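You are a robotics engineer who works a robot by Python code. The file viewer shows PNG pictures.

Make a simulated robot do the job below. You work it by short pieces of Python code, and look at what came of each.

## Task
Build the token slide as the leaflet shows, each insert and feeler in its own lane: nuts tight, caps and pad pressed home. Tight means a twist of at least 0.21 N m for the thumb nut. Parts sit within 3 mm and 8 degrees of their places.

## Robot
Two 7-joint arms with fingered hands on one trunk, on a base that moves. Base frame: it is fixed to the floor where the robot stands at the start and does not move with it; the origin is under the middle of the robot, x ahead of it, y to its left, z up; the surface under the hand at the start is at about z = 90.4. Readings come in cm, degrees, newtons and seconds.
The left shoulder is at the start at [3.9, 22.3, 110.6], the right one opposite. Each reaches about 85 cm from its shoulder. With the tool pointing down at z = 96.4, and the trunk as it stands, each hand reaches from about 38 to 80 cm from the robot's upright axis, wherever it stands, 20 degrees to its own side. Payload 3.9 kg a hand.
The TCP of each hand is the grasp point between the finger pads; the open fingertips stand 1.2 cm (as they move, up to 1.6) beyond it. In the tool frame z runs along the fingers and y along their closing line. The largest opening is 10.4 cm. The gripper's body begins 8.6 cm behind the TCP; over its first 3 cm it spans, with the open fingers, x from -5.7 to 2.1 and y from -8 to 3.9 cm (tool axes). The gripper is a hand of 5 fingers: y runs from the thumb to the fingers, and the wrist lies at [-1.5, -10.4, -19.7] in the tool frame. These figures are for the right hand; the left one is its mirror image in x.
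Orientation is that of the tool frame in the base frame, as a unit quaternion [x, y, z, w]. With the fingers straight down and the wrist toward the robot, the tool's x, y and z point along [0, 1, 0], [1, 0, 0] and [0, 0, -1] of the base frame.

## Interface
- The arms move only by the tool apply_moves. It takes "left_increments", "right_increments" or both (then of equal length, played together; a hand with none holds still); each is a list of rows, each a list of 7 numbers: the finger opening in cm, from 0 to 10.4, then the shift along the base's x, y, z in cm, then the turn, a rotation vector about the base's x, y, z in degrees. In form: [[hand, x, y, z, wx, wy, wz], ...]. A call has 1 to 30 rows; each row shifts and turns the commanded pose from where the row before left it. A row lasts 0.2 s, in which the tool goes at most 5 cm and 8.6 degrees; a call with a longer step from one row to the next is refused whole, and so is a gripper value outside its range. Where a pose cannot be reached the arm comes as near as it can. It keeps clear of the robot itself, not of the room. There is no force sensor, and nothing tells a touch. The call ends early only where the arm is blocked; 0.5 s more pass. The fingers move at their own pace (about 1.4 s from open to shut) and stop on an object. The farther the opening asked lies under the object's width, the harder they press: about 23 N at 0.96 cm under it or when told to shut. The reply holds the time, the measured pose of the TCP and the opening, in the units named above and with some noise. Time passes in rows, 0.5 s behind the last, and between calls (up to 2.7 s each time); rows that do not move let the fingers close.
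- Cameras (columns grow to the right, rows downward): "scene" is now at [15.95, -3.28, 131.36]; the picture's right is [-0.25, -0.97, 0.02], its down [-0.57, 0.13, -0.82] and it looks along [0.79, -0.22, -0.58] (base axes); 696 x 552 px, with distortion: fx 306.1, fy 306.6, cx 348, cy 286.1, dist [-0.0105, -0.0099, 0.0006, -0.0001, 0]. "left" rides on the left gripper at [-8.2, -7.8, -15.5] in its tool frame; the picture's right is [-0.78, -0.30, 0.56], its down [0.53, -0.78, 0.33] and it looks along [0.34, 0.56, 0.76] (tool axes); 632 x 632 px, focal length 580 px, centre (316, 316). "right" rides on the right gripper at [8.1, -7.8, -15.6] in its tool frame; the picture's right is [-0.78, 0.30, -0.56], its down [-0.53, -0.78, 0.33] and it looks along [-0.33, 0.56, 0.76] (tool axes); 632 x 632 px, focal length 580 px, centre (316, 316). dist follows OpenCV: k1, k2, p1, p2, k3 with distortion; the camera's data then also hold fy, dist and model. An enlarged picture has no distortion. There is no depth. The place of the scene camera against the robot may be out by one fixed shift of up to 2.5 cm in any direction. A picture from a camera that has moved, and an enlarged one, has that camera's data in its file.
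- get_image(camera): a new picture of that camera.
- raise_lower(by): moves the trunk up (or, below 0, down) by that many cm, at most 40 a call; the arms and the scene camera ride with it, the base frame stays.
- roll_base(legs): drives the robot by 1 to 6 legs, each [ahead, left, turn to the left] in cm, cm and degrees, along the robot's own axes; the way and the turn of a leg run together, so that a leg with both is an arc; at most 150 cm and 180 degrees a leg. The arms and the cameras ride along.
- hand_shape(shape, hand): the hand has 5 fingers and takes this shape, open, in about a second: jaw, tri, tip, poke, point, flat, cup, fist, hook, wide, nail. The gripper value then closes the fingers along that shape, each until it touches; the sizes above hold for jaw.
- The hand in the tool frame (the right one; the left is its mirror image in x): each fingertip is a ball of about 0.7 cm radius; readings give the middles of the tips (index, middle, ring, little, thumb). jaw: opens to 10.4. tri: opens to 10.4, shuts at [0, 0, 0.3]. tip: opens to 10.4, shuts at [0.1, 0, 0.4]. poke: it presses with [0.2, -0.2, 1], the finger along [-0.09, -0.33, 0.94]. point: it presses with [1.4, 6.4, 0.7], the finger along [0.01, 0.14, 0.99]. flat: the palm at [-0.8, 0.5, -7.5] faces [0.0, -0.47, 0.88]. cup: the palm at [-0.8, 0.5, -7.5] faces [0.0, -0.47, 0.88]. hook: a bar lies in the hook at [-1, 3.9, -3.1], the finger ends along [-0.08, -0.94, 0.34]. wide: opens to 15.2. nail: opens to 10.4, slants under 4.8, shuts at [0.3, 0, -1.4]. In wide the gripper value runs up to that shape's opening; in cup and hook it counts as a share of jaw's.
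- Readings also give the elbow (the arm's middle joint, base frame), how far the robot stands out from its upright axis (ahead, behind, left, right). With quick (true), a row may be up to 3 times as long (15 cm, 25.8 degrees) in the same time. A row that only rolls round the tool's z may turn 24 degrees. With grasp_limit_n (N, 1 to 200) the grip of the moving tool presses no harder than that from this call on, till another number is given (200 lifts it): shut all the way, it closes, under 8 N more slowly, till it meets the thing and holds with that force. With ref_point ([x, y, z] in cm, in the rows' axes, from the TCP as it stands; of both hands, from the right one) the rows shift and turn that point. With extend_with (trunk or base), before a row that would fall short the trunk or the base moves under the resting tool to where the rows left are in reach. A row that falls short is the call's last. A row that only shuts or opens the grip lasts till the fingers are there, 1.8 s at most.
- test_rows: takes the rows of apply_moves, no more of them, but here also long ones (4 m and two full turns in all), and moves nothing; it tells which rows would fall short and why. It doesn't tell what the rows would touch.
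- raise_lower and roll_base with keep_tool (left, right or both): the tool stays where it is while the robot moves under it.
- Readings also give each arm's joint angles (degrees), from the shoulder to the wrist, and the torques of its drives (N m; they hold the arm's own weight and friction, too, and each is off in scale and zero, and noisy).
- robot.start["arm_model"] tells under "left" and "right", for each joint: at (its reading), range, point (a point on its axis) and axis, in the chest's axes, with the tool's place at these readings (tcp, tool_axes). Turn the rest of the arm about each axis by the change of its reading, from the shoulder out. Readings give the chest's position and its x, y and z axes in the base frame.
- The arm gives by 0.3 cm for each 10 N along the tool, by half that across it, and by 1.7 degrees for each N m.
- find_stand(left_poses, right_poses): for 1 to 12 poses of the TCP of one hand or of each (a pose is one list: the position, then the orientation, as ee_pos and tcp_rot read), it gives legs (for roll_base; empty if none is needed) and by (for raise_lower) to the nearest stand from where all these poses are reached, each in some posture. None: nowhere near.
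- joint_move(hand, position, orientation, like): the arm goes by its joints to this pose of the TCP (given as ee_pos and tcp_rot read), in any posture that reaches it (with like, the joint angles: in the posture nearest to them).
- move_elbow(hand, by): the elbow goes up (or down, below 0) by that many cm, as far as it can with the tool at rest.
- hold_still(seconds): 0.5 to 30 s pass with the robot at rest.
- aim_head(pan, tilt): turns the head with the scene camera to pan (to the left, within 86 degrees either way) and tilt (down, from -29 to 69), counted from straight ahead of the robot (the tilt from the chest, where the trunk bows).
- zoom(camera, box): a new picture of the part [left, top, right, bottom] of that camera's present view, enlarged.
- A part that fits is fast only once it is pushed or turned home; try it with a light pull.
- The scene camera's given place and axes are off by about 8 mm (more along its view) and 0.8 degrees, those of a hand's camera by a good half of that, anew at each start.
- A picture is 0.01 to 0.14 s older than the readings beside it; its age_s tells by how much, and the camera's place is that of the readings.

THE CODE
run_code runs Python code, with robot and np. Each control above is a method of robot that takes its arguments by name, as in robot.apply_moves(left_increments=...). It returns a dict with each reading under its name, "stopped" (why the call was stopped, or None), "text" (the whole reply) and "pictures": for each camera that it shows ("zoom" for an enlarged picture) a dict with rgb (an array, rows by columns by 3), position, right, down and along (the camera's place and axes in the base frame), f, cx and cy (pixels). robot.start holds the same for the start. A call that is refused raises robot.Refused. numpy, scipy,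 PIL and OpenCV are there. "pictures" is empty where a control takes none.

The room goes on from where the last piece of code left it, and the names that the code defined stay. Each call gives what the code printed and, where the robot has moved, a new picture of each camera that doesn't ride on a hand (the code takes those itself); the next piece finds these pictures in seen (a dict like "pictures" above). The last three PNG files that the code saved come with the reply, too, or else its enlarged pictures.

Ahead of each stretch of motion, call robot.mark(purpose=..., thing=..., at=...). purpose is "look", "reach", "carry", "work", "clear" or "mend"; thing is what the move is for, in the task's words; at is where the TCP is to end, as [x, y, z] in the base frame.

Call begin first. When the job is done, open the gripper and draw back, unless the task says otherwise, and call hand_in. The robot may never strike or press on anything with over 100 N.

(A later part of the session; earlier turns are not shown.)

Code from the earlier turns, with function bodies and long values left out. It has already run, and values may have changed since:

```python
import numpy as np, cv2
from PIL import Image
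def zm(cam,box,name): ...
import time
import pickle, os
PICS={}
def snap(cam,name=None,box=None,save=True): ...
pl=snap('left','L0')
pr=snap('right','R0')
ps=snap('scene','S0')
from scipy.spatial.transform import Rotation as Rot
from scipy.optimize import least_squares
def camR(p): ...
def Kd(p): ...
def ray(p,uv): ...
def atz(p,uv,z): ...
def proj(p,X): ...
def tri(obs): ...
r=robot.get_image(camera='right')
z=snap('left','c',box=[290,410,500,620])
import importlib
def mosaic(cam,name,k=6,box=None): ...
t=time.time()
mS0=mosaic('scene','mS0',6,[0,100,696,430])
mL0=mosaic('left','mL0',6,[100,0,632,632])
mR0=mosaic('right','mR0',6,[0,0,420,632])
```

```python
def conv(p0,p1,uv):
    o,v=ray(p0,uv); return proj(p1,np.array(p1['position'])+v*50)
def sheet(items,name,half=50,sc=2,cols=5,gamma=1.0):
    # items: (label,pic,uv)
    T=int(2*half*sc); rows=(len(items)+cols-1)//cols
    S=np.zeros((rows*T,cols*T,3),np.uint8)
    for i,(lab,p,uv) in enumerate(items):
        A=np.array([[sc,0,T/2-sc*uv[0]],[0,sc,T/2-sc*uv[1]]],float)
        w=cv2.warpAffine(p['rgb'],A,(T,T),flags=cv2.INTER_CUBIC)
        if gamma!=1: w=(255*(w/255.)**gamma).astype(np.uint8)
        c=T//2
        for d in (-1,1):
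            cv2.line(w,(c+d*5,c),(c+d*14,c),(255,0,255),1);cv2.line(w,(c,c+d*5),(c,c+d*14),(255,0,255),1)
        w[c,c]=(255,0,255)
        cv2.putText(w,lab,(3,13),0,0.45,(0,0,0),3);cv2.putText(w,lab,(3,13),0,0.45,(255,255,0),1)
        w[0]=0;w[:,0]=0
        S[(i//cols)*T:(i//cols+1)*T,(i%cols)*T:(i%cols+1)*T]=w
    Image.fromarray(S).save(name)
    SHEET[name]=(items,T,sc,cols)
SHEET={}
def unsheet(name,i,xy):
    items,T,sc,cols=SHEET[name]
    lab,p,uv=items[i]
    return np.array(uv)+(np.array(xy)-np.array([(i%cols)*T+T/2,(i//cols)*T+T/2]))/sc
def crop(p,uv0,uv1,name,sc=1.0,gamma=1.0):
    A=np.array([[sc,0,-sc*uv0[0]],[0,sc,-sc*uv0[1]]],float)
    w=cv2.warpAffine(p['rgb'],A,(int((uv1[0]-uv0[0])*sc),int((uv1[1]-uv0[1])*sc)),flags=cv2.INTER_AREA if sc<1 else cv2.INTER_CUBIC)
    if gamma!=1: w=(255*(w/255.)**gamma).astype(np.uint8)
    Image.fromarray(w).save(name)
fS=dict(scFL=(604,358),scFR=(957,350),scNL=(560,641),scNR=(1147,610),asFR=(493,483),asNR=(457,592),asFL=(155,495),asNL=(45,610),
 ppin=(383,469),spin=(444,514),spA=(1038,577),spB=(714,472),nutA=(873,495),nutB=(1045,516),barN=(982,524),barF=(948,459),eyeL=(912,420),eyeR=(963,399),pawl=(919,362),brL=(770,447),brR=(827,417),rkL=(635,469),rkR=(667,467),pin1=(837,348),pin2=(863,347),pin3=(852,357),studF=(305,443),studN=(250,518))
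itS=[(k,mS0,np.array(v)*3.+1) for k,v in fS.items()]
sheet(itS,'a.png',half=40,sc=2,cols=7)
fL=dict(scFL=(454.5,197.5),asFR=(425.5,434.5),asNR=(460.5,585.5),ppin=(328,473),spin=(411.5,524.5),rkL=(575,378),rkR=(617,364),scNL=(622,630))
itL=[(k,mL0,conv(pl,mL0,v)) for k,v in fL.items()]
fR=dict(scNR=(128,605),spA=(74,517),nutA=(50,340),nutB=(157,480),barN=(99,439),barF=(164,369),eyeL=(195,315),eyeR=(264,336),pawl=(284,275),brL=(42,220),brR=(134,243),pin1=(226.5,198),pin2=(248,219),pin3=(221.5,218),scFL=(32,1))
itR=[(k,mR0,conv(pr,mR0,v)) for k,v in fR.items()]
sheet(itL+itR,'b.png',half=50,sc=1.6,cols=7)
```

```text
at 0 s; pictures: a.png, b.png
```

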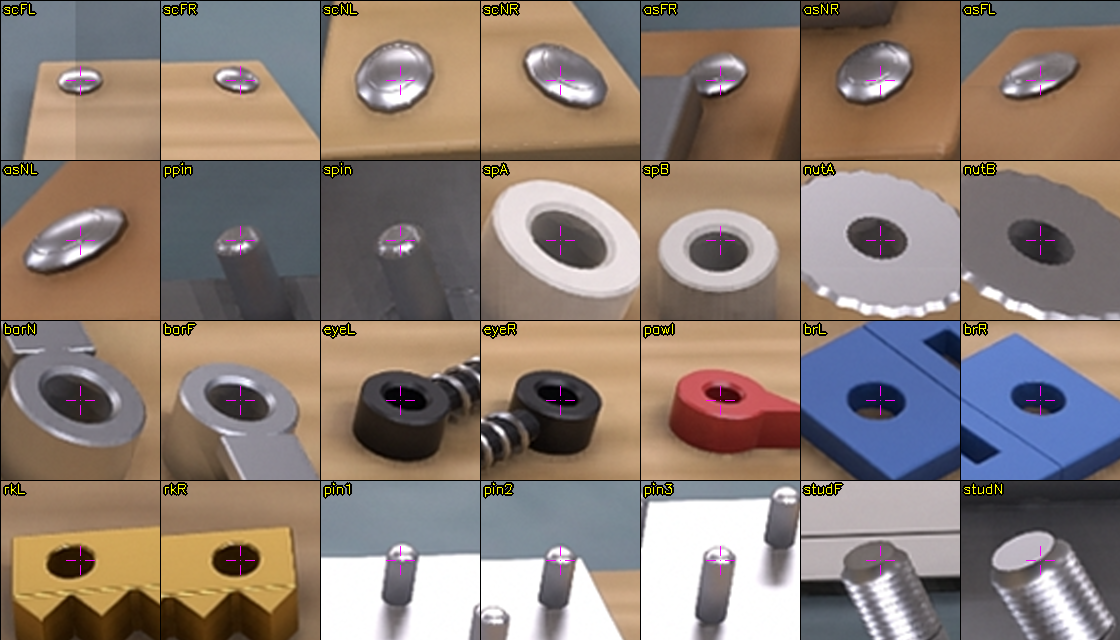

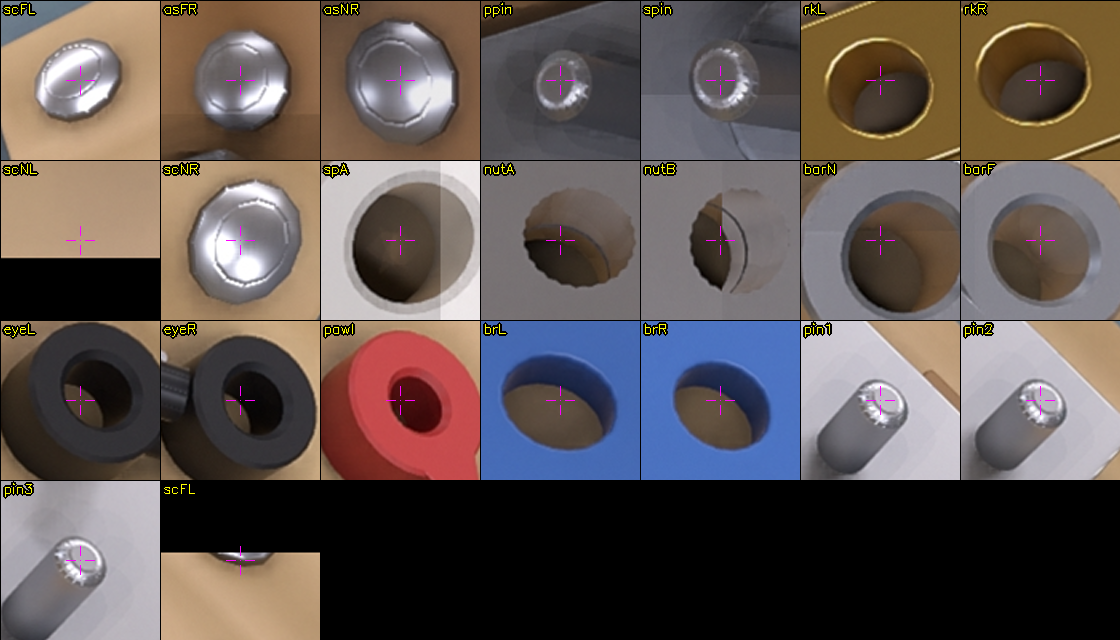

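```python
OBS=[]  # (picname, point, uv)
def addobs(sh,d):
    items=SHEET[sh][0]
    for i,xy in d.items():
        lab,p,_=items[i]
        OBS.append((p['name'],lab,unsheet(sh,i,xy)))
a=[(80,80),(236,79),(395,76),(566,75),(719,75),(874,72),(1039,75),(75,239),(236,235),(399,235),(567,235),(718,249),(877,238),(1042,242),(78,394),(240,398),(401,394),(555,392),(717,391),(877,400),(1040,397),(70,560),(236,558),(402,549),(561,551),(720,552),(871,555),(1025,551)]
addobs('a.png',dict(enumerate(a)))
b=[(78,80),(242,80),(402,81),(558,85),(718,78),(878,87),(1033,74),None,(245,240),(413,237),(579,239),(740,241),(905,252),(1045,248),(96,389),(253,401),(418,399),(559,402),(722,404),(885,399),(1046,399),(83,557)]
addobs('b.png',{i:v for i,v in enumerate(b) if v})
CAL={'scene':np.zeros(6),'left':np.zeros(6),'right':np.zeros(6)}  # in camera frame: shift cm, rot deg
DP={}
def cpose(p,cal=None,dp=None):
    cal=CAL[p['cam']] if cal is None else cal
    dp=DP.get(p.get('name'),np.zeros(6)) if dp is None else dp
    R=camR(p); o=np.array(p['position'],float)
    o2=o+R.T@cal[:3]+dp[:3]
    R2=Rot.from_rotvec(np.radians(cal[3:])).as_matrix()@R
    if p['cam']!='scene':
        piv=o+R.T@np.array([0,0,19.])
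    else: piv=o
    Q=Rot.from_rotvec(np.radians(dp[3:])).as_matrix()
    return piv+Q@(o2-piv),R2@Q.T
def cor(p):
    if p.get('cor'): return p
    o,R=cpose(p); q=dict(p); q.update(position=o,right=R[0],down=R[1],along=R[2],cor=True); return q
PT={}
SAMEZ=[['scFL','scFR','scNL','scNR'],['asFL','asFR','asNL','asNR'],['nutA','nutB'],['spA','spB'],['barN','barF'],['eyeL','eyeR'],['brL','brR'],['rkL','rkR'],['pin1','pin2'],['studF','studN']]
def BA(verbose=True,extra=None):
    pts=sorted({o[1] for o in OBS}); pics=sorted({o[0] for o in OBS}); cams=['scene','left','right']
    for n in pts:
        if n not in PT:
            ob=[(cor(PICS[a]),uv) for a,b,uv in OBS if b==n]
            PT[n]=tri(ob)[0] if len(ob)>1 else atz(*ob[0],92.)
    x0=np.concatenate([CAL[c] for c in cams]+[DP.get(p,np.zeros(6)) for p in pics]+[PT[n] for n in pts])
    op=18+6*len(pics); pi={n:i for i,n in enumerate(pts)}
    by={p:([pi[b] for a,b,uv in OBS if a==p],np.array([uv for a,b,uv in OBS if a==p])) for p in pics}
    def res(x,raw=False):
        P=x[op:].reshape(-1,3); r=[];rr={}
        for j,pn in enumerate(pics):
            p=PICS[pn];ci=cams.index(p['cam'])
            dp=x[18+6*j:24+6*j]
            o,R=cpose(p,x[6*ci:6*ci+6],dp)
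            idx,uv=by[pn]; c=(P[idx]-o)@R.T
            e=(c[:,:2]/c[:,2:]-(uv-[p['cx'],p['cy']])/p['f'])*c[:,2:]
            rr[pn]=(idx,e)
            r.append((e/(0.02 if p['cam']=='scene' else 0.012)).ravel())
            r.append(dp/np.array([.04,.04,.04,.12,.12,.12]))
        if raw: return rr
        r.append(x[0:6]/[1.5,1.5,1.5,.8,.8,.8]);r.append(x[6:12]/[.3,.3,.3,.4,.4,.4]);r.append(x[12:18]/[.3,.3,.3,.4,.4,.4])
        for g in SAMEZ:
            g=[pi[n] for n in g if n in pi]
            if len(g)>1: r.append((P[g,2]-P[g,2].mean())/0.01)
        r.append((P[:,2]-92.5)/10)
        if extra: r.append(extra({n:P[i] for n,i in pi.items()}))
        return np.concatenate(r)
    s=least_squares(res,x0,loss='soft_l1',f_scale=2.0,max_nfev=40)
    x=s.x
    for i,c in enumerate(cams): CAL[c]=x[6*i:6*i+6]
    for j,p in enumerate(pics): DP[p]=x[18+6*j:24+6*j]
    for n,i in pi.items(): PT[n]=x[op+3*i:op+3*i+3]
    sd=np.sqrt(np.diag(np.linalg.pinv(s.jac.T@s.jac)))
    print('cost',s.cost,'n',len(s.fun))
    for i,c in enumerate(cams): print(c,CAL[c],'sd',sd[6*i:6*i+6])
    for pn,(idx,e) in res(x,True).items():
        m=np.linalg.norm(e,axis=1); print(pn,'rms %.3f'%np.sqrt((m**2).mean()),'worst',pts[idx[m.argmax()]],'%.3f'%m.max(),'dp',DP[pn])
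    if verbose:
        for n,i in pi.items(): print(n,PT[n],'sd',sd[op+3*i:op+3*i+3])
BA()
```

```text
cost 70.4515539841837 n 186
scene [ 0.251  0.26   0.144  0.077 -0.244 -0.479] sd [0.529 0.62  0.639 0.226 0.306 0.247]
left [-0.781 -0.084 -1.101 -0.252  0.877 -0.029] sd [0.51  0.286 0.557 0.355 0.437 0.304]
right [ 0.305 -0.528 -1.079 -0.47   0.21   0.25 ] sd [0.332 0.401 0.56  0.302 0.305 0.28 ]
mL0 rms 0.010 worst asFR 0.016 dp [-0.017 -0.003  0.042  0.029 -0.206  0.027]
mR0 rms 0.008 worst scNR 0.013 dp [ 0.012  0.01   0.004 -0.006  0.082  0.062]
mS0 rms 0.053 worst scFL 0.226 dp [ 0.017 -0.011  0.015  0.043  0.049 -0.057]
asFL [64.168 32.318 93.327] sd [1.015 1.574 1.35 ]
asFR [58.834  4.872 93.336] sd [0.85  0.832 1.35 ]
asNL [53.028 34.48  93.329] sd [0.745 1.626 1.35 ]
asNR [47.722  7.068 93.333] sd [0.594 0.876 1.35 ]
barF [ 51.438 -35.605  93.958] sd [0.72  0.568 1.307]
barN [ 43.702 -33.911  93.957] sd [0.581 0.529 1.306]
brL [ 57.799 -20.453  93.19 ] sd [0.848 0.418 1.331]
brR [ 60.97  -27.704  93.193] sd [0.928 0.461 1.331]
eyeL [ 58.087 -35.808  93.545] sd [0.871 0.583 1.326]
eyeR [ 60.187 -42.903  93.547] sd [0.93  0.74  1.326]
nutA [ 48.757 -26.647  94.023] sd [0.659 0.429 1.304]
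nutB [ 43.009 -39.458  94.024] sd [0.578 0.641 1.304]
pawl [ 68.029 -42.226  93.517] sd [1.131 0.74  1.336]
pin1 [ 70.002 -32.539  95.656] sd [1.159 0.541 1.275]
pin2 [ 69.448 -35.464  95.658] sd [1.148 0.592 1.275]
pin3 [ 67.303 -33.04   95.94 ] sd [1.089 0.543 1.266]
ppin [58.588 12.695 96.94 ] sd [0.838 1.031 1.257]
rkL [56.749 -7.287 94.181] sd [0.789 0.553 1.328]
rkR [ 56.322 -10.149  94.183] sd [0.778 0.504 1.328]
scFL [77.816 -6.899 92.709] sd [1.325 0.6   1.341]
scFR [ 70.375 -48.92   92.708] sd [1.183 0.889 1.341]
scNL [42.261  0.089 92.703] sd [0.551 0.699 1.341]
scNR [ 34.248 -41.921  92.7  ] sd [0.507 0.695 1.341]
spA [ 38.011 -35.02   93.872] sd [0.516 0.545 1.305]
spB [ 54.868 -14.158  93.875] sd [0.785 0.448 1.306]
spin [52.138  7.42  96.96 ] sd [0.677 0.883 1.255]
studF [70.833 23.176 91.826] sd [9.964 4.868 7.077]
studN [61.174 25.062 91.827] sd [8.223 5.204 7.077]
at 0 s; pictures: none, as the robot has not moved
```

```python
def resid(pn=None):
    for a,b,uv in OBS:
        if pn and a!=pn: continue
        p=cor(PICS[a]); d=(PT[b]-p['position'])@p['along']
        print(a,b,np.round(uv),np.round((uv-proj(p,PT[b]))/p['f']*d,3))
resid()
for n in ['scFL','scFR','scNL','scNR','asFL','asFR','asNL','asNR']:
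    uv=[o[2] for o in OBS if o[0]=='mS0' and o[1]==n][0]
    print(n,atz(mS0,uv,91.5))
```

```text
mS0 scFL [1813. 1075.] [-0.018 -0.225]
mS0 scFR [2870. 1050.] [0.001 0.042]
mS0 scNL [1678. 1922.] [0.001 0.005]
mS0 scNR [3445. 1828.] [0.011 0.062]
mS0 asFR [1480. 1448.] [ 0.043 -0.029]
mS0 asNR [1369. 1773.] [ 0.017 -0.008]
mS0 asFL [ 466. 1484.] [0.006 0.014]
mS0 asNL [ 134. 1830.] [0.003 0.006]
mS0 ppin [1148. 1406.] [-0.019  0.005]
mS0 spin [1332. 1540.] [-0.031 -0.002]
mS0 spA [3118. 1730.] [-0.015 -0.007]
mS0 spB [2142. 1422.] [0.    0.084]
mS0 nutA [2618. 1485.] [-0.031 -0.014]
mS0 nutB [3137. 1550.] [ 0.011 -0.001]
mS0 barN [2946. 1570.] [-0.002  0.004]
mS0 barF [2845. 1377.] [0.011 0.001]
mS0 eyeL [2738. 1258.] [-0.037 -0.006]
mS0 eyeR [2888. 1194.] [-0.008 -0.01 ]
mS0 pawl [2756. 1082.] [-0.023 -0.004]
mS0 brL [2310. 1342.] [-0.005  0.016]
mS0 brR [2482. 1250.] [0.033 0.009]
mS0 rkL [1901. 1408.] [-0.005  0.038]
mS0 rkR [2000. 1401.] [0.021 0.014]
mS0 pin1 [2513. 1040.] [0.004 0.022]
mS0 pin2 [2590. 1038.] [0.014 0.013]
mS0 pin3 [2557. 1068.] [0.009 0.016]
mS0 studF [ 912. 1328.] [0.001 0.004]
mS0 studN [ 744. 1550.] [-0.001  0.   ]
mL0 scFL [2125. 1184.] [0.009 0.004]
mL0 asFR [1954. 2606.] [-0.009  0.013]
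mL0 asNR [2164. 3513.] [-0.005  0.006]
mL0 ppin [1366. 2841.] [ 0.005 -0.006]
mL0 spin [1867. 3145.] [ 0.009 -0.004]
mL0 rkL [2848. 2272.] [-0.001 -0.01 ]
mL0 rkR [3097. 2180.] [-0.007 -0.003]
mR0 scNR [ 771. 3630.] [ 0.003 -0.012]
mR0 spA [ 452. 3100.] [-0.004  0.008]
mR0 nutA [ 311. 2039.] [0.001 0.013]
mR0 nutB [ 954. 2880.] [-0.003 -0.003]
mR0 barN [ 609. 2641.] [0. 0.]
mR0 barF [ 987. 2219.] [-0.003 -0.003]
mR0 eyeL [1179. 1883.] [0.003 0.012]
mR0 eyeR [1592. 2016.] [-0.001  0.005]
mR0 pawl [1715. 1649.] [0.002 0.008]
mR0 brL [ 251. 1321.] [ 0.003 -0.001]
mR0 brR [ 805. 1460.] [-0.004 -0.01 ]
mR0 pin1 [1362. 1187.] [ 0.002 -0.004]
mR0 pin2 [1491. 1313.] [-0.001 -0.006]
mR0 pin3 [1330. 1306.] [ 0.    -0.005]
scFL [80.923 -6.416 91.5  ]
scFR [ 73.385 -50.402  91.5  ]
scNL [43.354  0.527 91.5  ]
scNR [ 35.487 -43.349  91.5  ]
asFL [66.395 34.668 91.5  ]
asFR [61.293  5.765 91.5  ]
asNL [54.655 36.818 91.5  ]
asNR [49.492  7.992 91.5  ]
at 0 s; pictures: none, as the robot has not moved
```

```python
CAL={c:np.zeros(7) for c in ('scene','left','right')}; DP={}; PT={}
def cpose(p,cal=None,dp=None):
    cal=CAL[p['cam']] if cal is None else cal
    dp=DP.get(p.get('name'),np.zeros(6)) if dp is None else dp
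    R=p.get('_R')
    if R is None: R=camR(p); p['_R']=R
    o=np.array(p['position'],float)
    o2=o+R.T@cal[:3]+dp[:3]
    R2=Rot.from_rotvec(np.radians(cal[3:6])).as_matrix()@R
    piv=o+R.T@np.array([0,0,19.]) if p['cam']!='scene' else o
    Q=Rot.from_rotvec(np.radians(dp[3:])).as_matrix()
    return piv+Q@(o2-piv),R2@Q.T,p['f']*(1+cal[6]/100)
def cor(p):
    if p.get('cor'): return p
    o,R,f=cpose(p); q=dict(p); q.pop('_R',None)
    if 'fy' in q: q['fy']=q['fy']*f/q['f']
    q.update(position=o,right=R[0],down=R[1],along=R[2],f=f,cor=True); return q
FSD=0.5
ZPRI={}
def BA(verbose=True,extra=None,iters=6,show=None):
    pts=sorted({o[1] for o in OBS}); pics=sorted({o[0] for o in OBS}); cams=['scene','left','right']
    for n in pts:
        if n not in PT:
            ob=[(cor(PICS[a]),uv) for a,b,uv in OBS if b==n]
            PT[n]=tri(ob)[0] if len(ob)>1 else atz(*ob[0],92.)
    x=np.concatenate([CAL[c] for c in cams]+[DP.get(p,np.zeros(6)) for p in pics]+[PT[n] for n in pts])
    op=21+6*len(pics); pi={n:i for i,n in enumerate(pts)}
    by={p:([pi[b] for a,b,uv in OBS if a==p],np.array([uv for a,b,uv in OBS if a==p])) for p in pics}
    def res(x,raw=False):
        P=x[op:].reshape(-1,3); r=[];rr={};r2=[]
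        for j,pn in enumerate(pics):
            p=PICS[pn];ci=cams.index(p['cam'])
            dp=x[21+6*j:27+6*j]
            o,R,f=cpose(p,x[7*ci:7*ci+7],dp)
            idx,uv=by[pn]; c=(P[idx]-o)@R.T
            e=(c[:,:2]/c[:,2:]-(uv-[p['cx'],p['cy']])/f)*c[:,2:]
            rr[pn]=(idx,e)
            r.append((e/(0.02 if p['cam']=='scene' else 0.012)).ravel())
            r2.append(dp/np.array([.04,.04,.04,.12,.12,.12]))
        if raw: return rr
        r2.append(x[0:7]/[1.5,1.5,1.5,.6,.6,.6,FSD]);r2.append(x[7:14]/[.3,.3,.5,.3,.3,.3,FSD]);r2.append(x[14:21]/[.3,.3,.5,.3,.3,.3,FSD])
        for g in SAMEZ:
            g=[pi[n] for n in g if n in pi]
            if len(g)>1: r2.append((P[g,2]-P[g,2].mean())/0.01)
        r2.append((P[:,2]-92.5)/30)
        for n,(z,s) in ZPRI.items():
            if n in pi: r2.append([(P[pi[n],2]-z)/s])
        if extra: r2.append(extra({n:P[i] for n,i in pi.items()}))
        r=np.concatenate(r); return np.concatenate([r]+r2),len(r)
    for it in range(iters):
        r,no=res(x); J=np.empty((len(r),len(x)))
        for k in range(len(x)):
            y=x.copy();y[k]+=1e-4;J[:,k]=(res(y)[0]-r)/1e-4
        w=np.ones(len(r))
        if it>1: w[:no]=1/np.sqrt(np.maximum(1,np.abs(r[:no])/2))
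        Jw=J*w[:,None];H=Jw.T@Jw
        dx=-np.linalg.solve(H+1e-6*np.eye(len(x)),Jw.T@(r*w)); x=x+dx
        if it>2 and np.abs(dx).max()<2e-3: break
    for i,c in enumerate(cams): CAL[c]=x[7*i:7*i+7]
    for j,p in enumerate(pics): DP[p]=x[21+6*j:27+6*j]
    for n,i in pi.items(): PT[n]=x[op+3*i:op+3*i+3]
    sd=np.sqrt(np.diag(np.linalg.pinv(H)))
    print('chi2 %.1f'%(res(x)[0]**2).sum(),'dof',len(r)-len(x))
    for i,c in enumerate(cams): print(c,CAL[c],'sd',sd[7*i:7*i+7])
    for pn,(idx,e) in res(x,True).items():
        m=np.linalg.norm(e,axis=1); print(pn,'rms %.3f'%np.sqrt((m**2).mean()),'worst',pts[idx[m.argmax()]],'%.3f'%m.max(),'dp',DP[pn])
    for n,i in pi.items():
        if (verbose and show is None) or (show and n in show): print(n,PT[n],'sd',sd[op+3*i:op+3*i+3])
BA()
```

```text
chi2 25.4 dof 66
scene [ 0.998  1.055  1.255  0.32  -0.46  -0.747 -0.292] sd [0.377 0.553 0.463 0.194 0.232 0.205 0.368]
left [-0.079 -0.254 -0.351 -0.111  0.059  0.185 -0.188] sd [0.277 0.262 0.407 0.258 0.254 0.227 0.457]
right [-0.262  0.091 -0.045  0.112  0.197  0.212  0.141] sd [0.272 0.276 0.361 0.214 0.24  0.219 0.435]
mL0 rms 0.004 worst asFR 0.010 dp [ 0.003 -0.002  0.004 -0.014 -0.016  0.022]
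mR0 rms 0.006 worst eyeL 0.010 dp [-0.003  0.003 -0.003 -0.009  0.031  0.024]
mS0 rms 0.013 worst eyeL 0.027 dp [ 0.    -0.001 -0.001  0.016  0.008 -0.033]
asFL [64.031 31.079 92.301] sd [0.817 1.253 1.188]
asFR [58.62   3.826 92.3  ] sd [0.68  0.624 1.188]
asNL [53.03  33.31  92.301] sd [0.587 1.3   1.188]
asNR [47.579  6.062 92.301] sd [0.459 0.668 1.188]
barF [ 50.674 -35.997  93.223] sd [0.538 0.495 1.169]
barN [ 43.085 -34.286  93.223] sd [0.403 0.457 1.169]
brL [ 56.999 -21.14   92.453] sd [0.665 0.286 1.196]
brR [ 60.065 -28.287  92.456] sd [0.737 0.363 1.196]
eyeL [ 57.232 -36.25   92.75 ] sd [0.681 0.507 1.19 ]
eyeR [ 59.254 -43.251  92.75 ] sd [0.733 0.663 1.191]
nutA [ 48.09  -27.165  93.295] sd [0.481 0.335 1.167]
nutB [ 42.37  -39.745  93.295] sd [0.398 0.572 1.167]
pawl [ 66.969 -42.632  92.687] sd [0.918 0.658 1.202]
pin1 [ 68.925 -33.093  94.83 ] sd [0.947 0.452 1.146]
pin2 [ 68.369 -35.967  94.832] sd [0.937 0.509 1.146]
pin3 [ 66.274 -33.569  95.122] sd [0.883 0.457 1.137]
ppin [58.407 11.62  95.861] sd [0.677 0.799 1.114]
rkL [56.745 -8.249 92.786] sd [0.625 0.382 1.163]
rkR [ 56.325 -11.13   92.786] sd [0.615 0.338 1.163]
scFL [77.282 -7.944 91.905] sd [1.102 0.412 1.194]
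scFR [ 69.139 -49.169  91.905] sd [0.939 0.783 1.194]
scNL [41.958 -0.844 91.905] sd [0.38  0.517 1.194]
scNR [ 33.732 -42.162  91.905] sd [0.332 0.624 1.194]
spA [ 37.47  -35.333  93.179] sd [0.339 0.476 1.165]
spB [ 54.023 -14.893  93.179] sd [0.587 0.292 1.165]
spin [52.032  6.444 95.85 ] sd [0.536 0.674 1.107]
studF [68.202 20.819 92.5  ] sd [29.655 14.343 21.213]
studN [59.08  22.671 92.5  ] sd [24.466 15.395 21.213]
at 0 s; pictures: none, as the robot has not moved
```

```python
ZPRI={'scFL':(91.3,0.3)}
BA(show=['scFL','asFL','asFR','asNR','asNL','ppin','spin','pin1'])
AM=robot.start['arm_model']
RD=dict(robot.start)
def rotm(ax,th):
    K=np.array([[0,-ax[2],ax[1]],[ax[2],0,-ax[0]],[-ax[1],ax[0],0]]);return np.eye(3)+np.sin(th)*K+(1-np.cos(th))*K@K
def fk(hand,q,rd=None):
    rd=rd or RD; m=AM[hand]
    Rm=np.array(rd['chest axes']).T; t=np.array(rd['chest position'],float)
    ax=[];pt=[]
    for i in range(7):
        a=np.array(m['axis'][i]);a=a/np.linalg.norm(a);p=np.array(m['point'][i])
        ax.append(Rm@a);pt.append(Rm@p+t)
        Q=rotm(a,np.radians(q[i]-m['at'][i])); t=t+Rm@(p-Q@p); Rm=Rm@Q
    return Rm@np.array(m['tcp'])+t,Rm@np.array(m['tool_axes']).T,np.array(ax),np.array(pt)
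def ik(hand,P,Rt,q0,rd=None,n=80,marg=3):
    q=np.array(q0,float);rg=np.array(AM[hand]['range']);lo=rg[:,0]+marg;hi=rg[:,1]-marg
    for i in range(n):
        p,Rm,ax,pt=fk(hand,q,rd)
        e=np.r_[P-p,20*Rot.from_matrix(Rt@Rm.T).as_rotvec()]
        if np.linalg.norm(e)<0.02: return q,True
        J=np.vstack([np.cross(ax,p-pt).T,20*ax.T])
        act=np.ones(7)
        for _ in range(3):
            Ja=J*act; dq=np.degrees(Ja.T@np.linalg.solve(Ja@Ja.T+1.0*np.eye(6),e))
            bad=((q<=lo+1e-6)&(dq<0))|((q>=hi-1e-6)&(dq>0))
            if not bad.any(): break
            act[bad]=0
        dq*=min(1,20/max(1e-9,np.abs(dq).max()))
        q=np.clip(q+dq,lo,hi)
    return q,False
R0=np.array([[0,1,0],[1,0,0],[0,0,-1.]]).T
def Rz(d): return Rot.from_euler('z',d,degrees=True).as_matrix()
def Ryaw(d): return Rz(d)@R0
def yawrange(hand,P):
    q0,ok=ik(hand,np.array(P,float),Ryaw(20 if hand=='right' else -20),RD[hand+'_joint angles'],n=200)
    y0=20 if hand=='right' else -20
    out=[]
    for s in(-1,1):
        q=q0;y=y0
        while abs(y)<260:
            q2,ok2=ik(hand,np.array(P,float),Ryaw(y+s*5),q)
            if not ok2: break
            q=q2;y+=s*5
        out.append((y,np.round(q).astype(int)))
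    return ok,np.round(q0).astype(int),out
for h in('right','left'):
    for P in [(56,18,95),(59,30,95),(52,7,95),(44,-5,93),(41,-25,93),(57,-10,93),(73,-11,93),(70,-26,94),(67,-43,93),(43,-40,93)]:
        print(h,P,yawrange(h,P))
```

```text
chi2 25.7 dof 67
scene [ 0.881  1.296  1.168  0.325 -0.458 -0.741 -0.293] sd [0.294 0.253 0.428 0.193 0.231 0.204 0.367]
left [-0.121 -0.247 -0.22  -0.121  0.084  0.18  -0.143] sd [0.263 0.262 0.309 0.257 0.249 0.226 0.446]
right [-0.232  0.146 -0.002  0.126  0.185  0.225  0.152] sd [0.266 0.251 0.351 0.212 0.238 0.217 0.433]
mL0 rms 0.004 worst asFR 0.010 dp [ 0.003 -0.001  0.004 -0.012 -0.018  0.021]
mR0 rms 0.006 worst eyeL 0.010 dp [-0.003  0.002 -0.003 -0.01   0.031  0.026]
mS0 rms 0.013 worst asFR 0.028 dp [-0.    -0.001 -0.001  0.016  0.008 -0.032]
asFL [64.366 31.628 91.74 ] sd [0.45  0.567 0.325]
asFR [58.901  4.081 91.739] sd [0.364 0.35  0.325]
asNL [53.247 33.883 91.74 ] sd [0.389 0.572 0.325]
asNR [47.74   6.339 91.741] sd [0.322 0.357 0.325]
pin1 [ 69.335 -33.247  94.288] sd [0.449 0.327 0.311]
ppin [58.687 11.959 95.336] sd [0.364 0.4   0.315]
scFL [77.77  -7.816 91.336] sd [0.48  0.321 0.291]
spin [52.24   6.725 95.329] sd [0.329 0.357 0.314]
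right (56, 18, 95) (True, array([  99,   -9,  -87,   64, -119,   72, -123]), [(-10, array([ 101,  -19,  -89,   53, -122,   87,  -98])), (55, array([  99,   -5,  -86,   60,  -96,   58, -169]))])
right (59, 30, 95) (False, array([  96,  -20,  -88,   42, -119,   63, -125]), [(20, array([  96,  -20,  -88,   42, -119,   63, -125])), (20, array([  96,  -20,  -88,   42, -119,   63, -125]))])
right (52, 7, 95) (True, array([  98,   13,  -85,   94, -120,   77, -116]), [(-75, array([ 109,  -19, -105,   49,  -92,  112,  -43])), (60, array([  96,   17,  -83,   87,  -97,   61, -169]))])
right (44, -5, 93) (True, array([  94,   36,  -83,  124, -123,   81, -111]), [(-260, array([ 122,   31, -123,   99,  -34,   46,  118])), (60, array([  92,   42,  -81,  116,  -99,   61, -165]))])
right (41, -25, 93) (True, array([  88,   77,  -76,  133, -110,   66, -140]), [(-260, array([ 124,   63, -123,  103,  -43,   67,  105])), (35, array([  87,   78,  -76,  128,  -98,   60, -163]))])
right (57, -10, 93) (True, array([  91,   36,  -80,   98, -118,   70, -136]), [(-125, array([ 110,  -12, -142,   31,  -50,  112,  -27])), (40, array([  90,   38,  -78,   93, -104,   63, -164]))])
right (73, -11, 93) (False, array([ 100,   15,  -96,   43,  -90,   53, -169]), [(-40, array([ 102,   -5, -110,   24, -104,   74, -107])), (20, array([ 100,   15,  -96,   43,  -90,   53, -169]))])
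right (70, -26, 94) (False, array([  99,   39,  -90,   62,  -97,   55, -169]), [(20, array([  99,   39,  -90,   62,  -97,   55, -169])), (20, array([  99,   39,  -90,   62,  -97,   55, -169]))])
right (67, -43, 93) (False, array([ 111,   59, -110,   71,  -96,   44, -169]), [(20, array([ 111,   59, -110,   71,  -96,   44, -169])), (20, array([ 111,   59, -110,   71,  -96,   44, -169]))])
right (43, -40, 93) (False, array([  18,   92,  -10,  117,  -95,   55, -169]), [(-260, array([-37, 123,  19,  80, -22,  78,  71])), (20, array([  18,   92,  -10,  117,  -95,   55, -169]))])
left (56, 18, 95) (True, array([ 85,  47, -69, 101,  66, -73,  33]), [(-150, array([ 107,   11, -125,   29,  150, -112, -133])), (140, array([ 116,    0, -143,   40,  134, -112,  163]))])
left (59, 30, 95) (True, array([ 84,  56, -65,  89,  76, -68,  11]), [(-110, array([  95,   26,  -65,   23,  103, -112, -105])), (135, array([ 111,   10, -139,   33,  117, -112,  145]))])
left (52, 7, 95) (True, array([ 88,  35, -73, 108,  59, -81,  51]), [(-180, array([ 112,   -3, -134,   37,  155, -112, -149])), (130, array([ 119,   -9, -138,   49,  136, -110,  169]))])
left (44, -5, 93) (True, array([ 90,  17, -81, 113,  53, -89,  73]), [(-225, array([ 113,  -17, -119,   51,  135, -112, -165])), (100, array([ 120,  -18, -120,   64,  122, -106,  169]))])
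left (41, -25, 93) (True, array([ 96, -18, -87,  81,  54, -86,  79]), [(-125, array([ 93, -20, -78,  47, 111, -78, -61])), (-15, array([ 97, -20, -87,  79,  53, -89,  83]))])
left (57, -10, 93) (True, array([ 92,   4, -80,  77,  54, -75,  54]), [(-110, array([ 93, -11, -66,  23, 102, -88, -76])), (45, array([  94,  -18,  -81,   49,   47, -107,  104]))])
left (73, -11, 93) (False, array([ 100,  -13, -105,   25,   93,  -49,   23]), [(-20, array([ 100,  -13, -105,   25,   93,  -49,   23])), (-20, array([ 100,  -13, -105,   25,   93,  -49,   23]))])
left (70, -26, 94) (False, array([  99,  -20, -101,   27,   76,  -45,   43]), [(-20, array([  99,  -20, -101,   27,   76,  -45,   43])), (-20, array([  99,  -20, -101,   27,   76,  -45,   43]))])
left (67, -43, 93) (False, array([ 88, -20, -85,  32,  47, -49,  59]), [(-20, array([ 88, -20, -85,  32,  47, -49,  59])), (-20, array([ 88, -20, -85,  32,  47, -49,  59]))])
left (43, -40, 93) (False, array([ 94, -20, -89,  63,  56, -76,  82]), [(-20, array([ 94, -20, -89,  63,  56, -76,  82])), (-20, array([ 94, -20, -89,  63,  56, -76,  82]))])
at 0 s; pictures: none, as the robot has not moved
```

```python
def frameA():
    global AO,AU,AV,AANG
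    AO=(PT['asFL']+PT['asFR']+PT['asNL']+PT['asNR'])/4
    u=PT['asFR']+PT['asNR']-PT['asFL']-PT['asNL'];u[2]=0;AU=u/np.linalg.norm(u);AV=np.array([-AU[1],AU[0],0]);AANG=np.degrees(np.arctan2(AV[1],AV[0]))
    print('AO',AO,'ang',AANG,np.linalg.norm(u)/2,np.linalg.norm(PT['asFR']-PT['asNR']))
frameA()
def W(u,v,z): return np.array([AO[0],AO[1],0])+u*AU+v*AV+np.array([0,0,z])
def UV(X): d=np.array(X)-AO; return np.array([d@AU,d@AV,X[2]])
def ortho(p,u0,u1,v0,v1,z,s,name=None,grid=1,gamma=1.0):
    p=cor(p)
    src=np.float32([[0,0],[(u1-u0)*s,0],[(u1-u0)*s,(v1-v0)*s],[0,(v1-v0)*s]])
    dst=np.float32(proj(p,[W(u0,v1,z),W(u1,v1,z),W(u1,v0,z),W(u0,v0,z)]))
    Hm=cv2.getPerspectiveTransform(src,dst)
    w=cv2.warpPerspective(p['rgb'],Hm,(int((u1-u0)*s),int((v1-v0)*s)),flags=cv2.INTER_CUBIC|cv2.WARP_INVERSE_MAP)
    if gamma!=1: w=(255*(w/255.)**gamma).astype(np.uint8)
    if grid: drawgrid(w,u0,u1,v0,v1,s,grid)
    if name: Image.fromarray(w).save(name)
    return w
def drawgrid(w,u0,u1,v0,v1,s,grid):
    for u in np.arange(np.ceil(u0/grid)*grid,u1,grid):
        x=int(round((u-u0)*s))
        for v in np.arange(np.ceil(v0/grid)*grid,v1,grid):
            y=int(round((v1-v)*s)); cv2.line(w,(x-2,y),(x+2,y),(0,255,255),1);cv2.line(w,(x,y-2),(x,y+2),(0,255,255),1)
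        cv2.putText(w,'%g'%round(u,2),(x-7,11),0,0.36,(255,255,255),1)
    for v in np.arange(np.ceil(v0/grid)*grid,v1,grid):
        cv2.putText(w,'%g'%round(v,2),(1,int((v1-v)*s)+4),0,0.36,(255,255,255),1)
crop(mS0,(940,1030),(1500,1350),'a.png',2)
ortho(mR0,20,68,-21,23,91.3+0.8,25,'b.png',grid=2)
ortho(mS0,18,68,-21,23,91.3+0.8,25,'c.png',grid=2)
for n in PT: print(n,UV(PT[n]))
```

```text
AO [56.064 18.983 91.74 ] ang -11.262497588210282 28.086085464588265 11.387167882310631
asFL [-14.023   5.673  91.74 ]
asFR [14.061  5.694 91.739]
asNL [-14.063  -5.673  91.74 ]
asNR [14.025 -5.694 91.741]
barF [55.116  5.691 92.666]
barN [54.918 -2.172 92.667]
brL [39.135  9.028 91.886]
brR [45.617 13.48  91.888]
eyeL [54.073 12.246 92.185]
eyeR [60.617 15.635 92.186]
nutA [46.868  1.384 92.74 ]
nutB [60.473 -1.803 92.74 ]
pawl [58.479 23.166 92.119]
pin1 [48.632 23.217 94.288]
pin2 [51.591 23.234 94.29 ]
pin3 [49.627 20.682 94.583]
ppin [ 6.376  3.945 95.336]
rkL [26.404  6.215 92.236]
rkR [29.343  6.367 92.237]
scFL [22.043 26.522 91.336]
scFR [64.526 26.597 91.336]
scNL [21.981 -9.899 91.336]
scNR [64.577 -9.892 91.335]
spA [57.065 -7.534 92.625]
spB [33.528  4.838 92.625]
spin [12.769 -1.355 95.329]
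studF [-4.153 11.142 92.5  ]
studN [-4.188  1.874 92.5  ]
at 0 s; pictures: a.png, b.png, c.png
```

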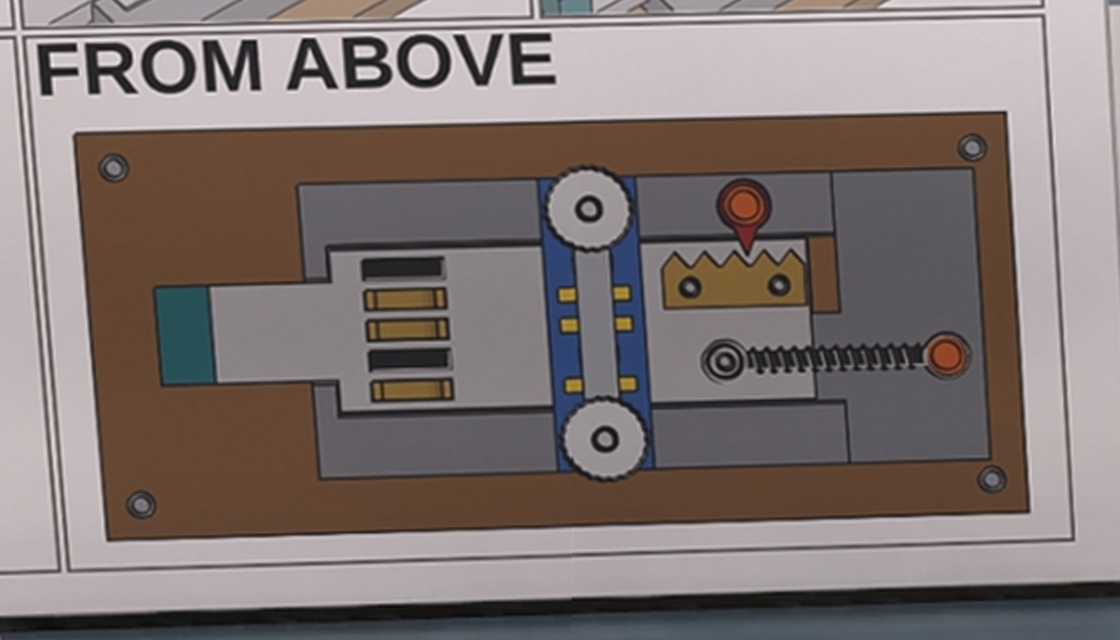

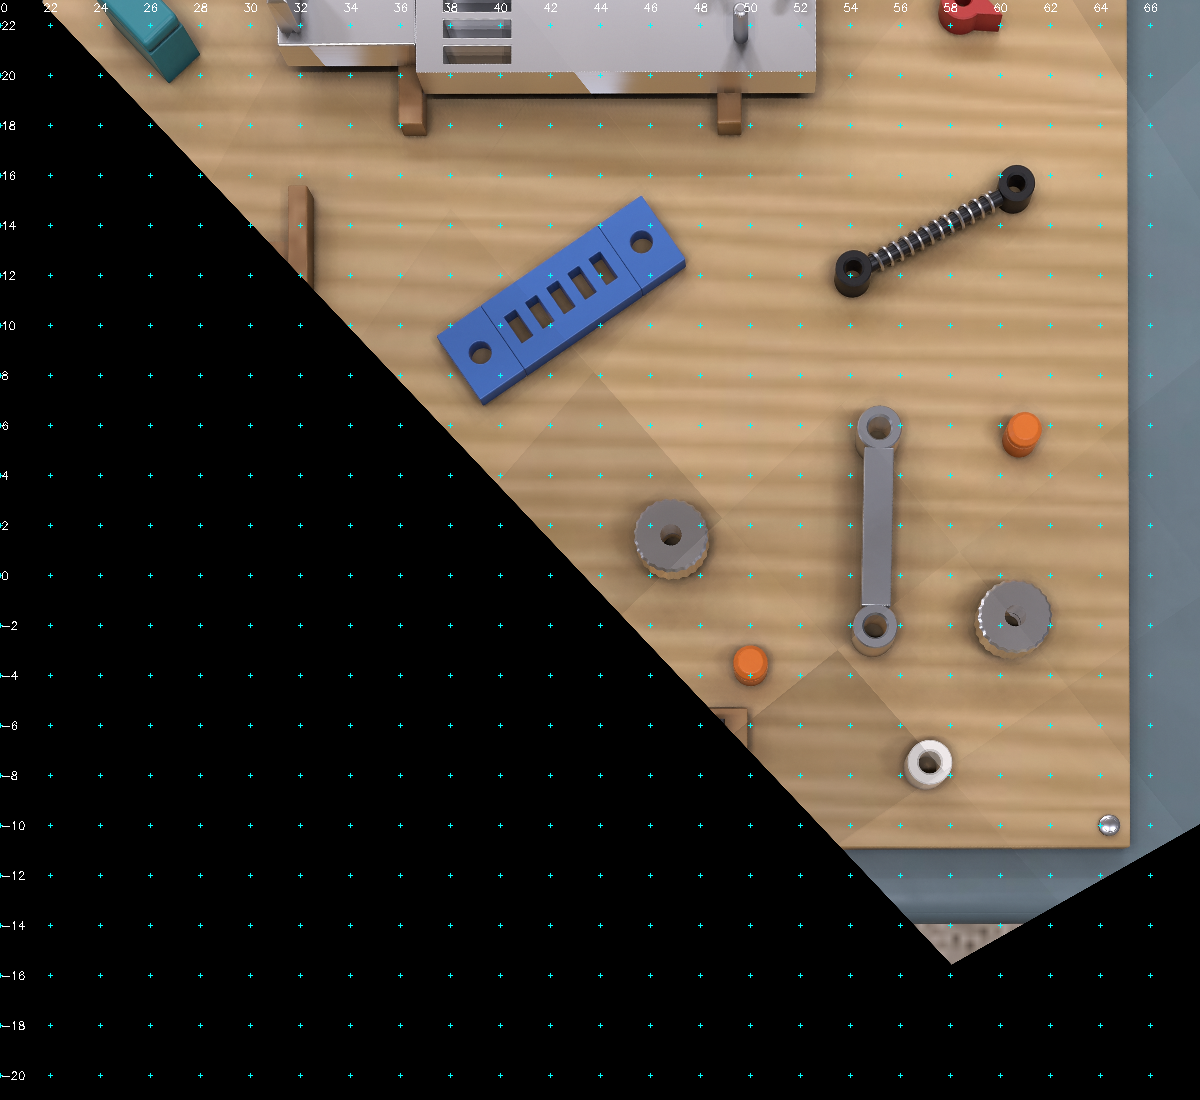

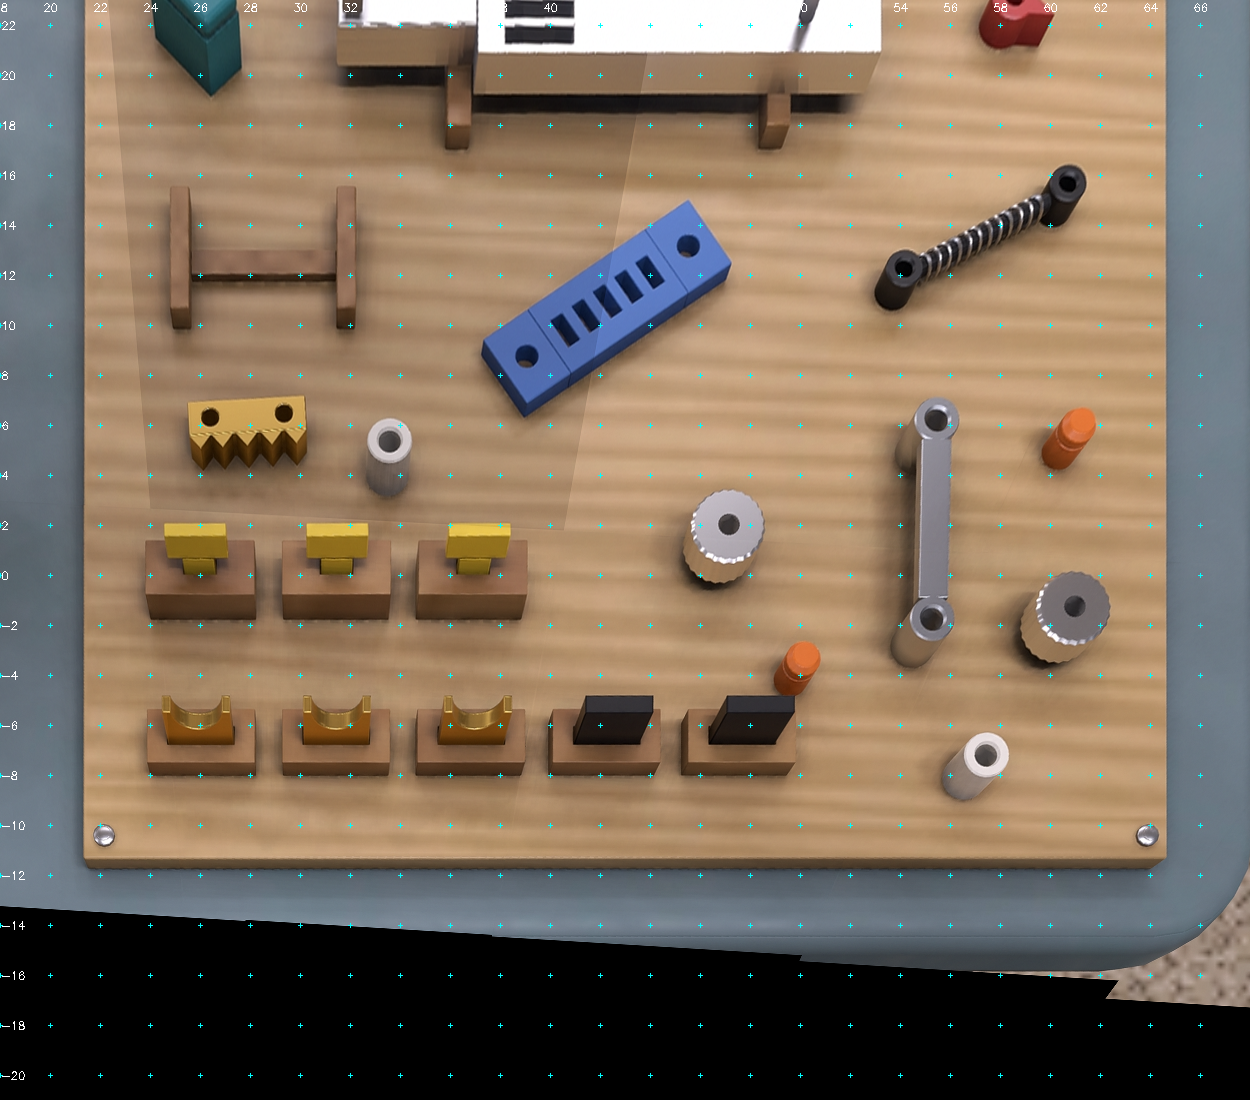

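```python
src=np.float32([[113.5,167.5],[972,147],[991.5,479.5],[141,504.5]])/2+np.float32([940,1030])
s=40;u0,u1,v0,v1=-16,16,-7.5,7.5
dst=np.float32([[(u-u0)*s,(v1-v)*s] for u,v in [(-14.04,5.69),(14.04,5.69),(14.04,-5.69),(-14.04,-5.69)]])
w=cv2.warpPerspective(mS0['rgb'],cv2.getPerspectiveTransform(src,dst),(1280,600),flags=cv2.INTER_CUBIC)
w=(255*(w/255.)**0.7).astype(np.uint8)
drawgrid(w,u0,u1,v0,v1,s,1);Image.fromarray(w).save('a.png')
ortho(mS0,-16,16,-8,12,93.6,40,'b.png',gamma=0.7)
ortho(mL0,0,32,-8,26,93.6,35,'c.png',gamma=0.7,grid=2)
```

```text
at 0 s; pictures: a.png, b.png, c.png
```

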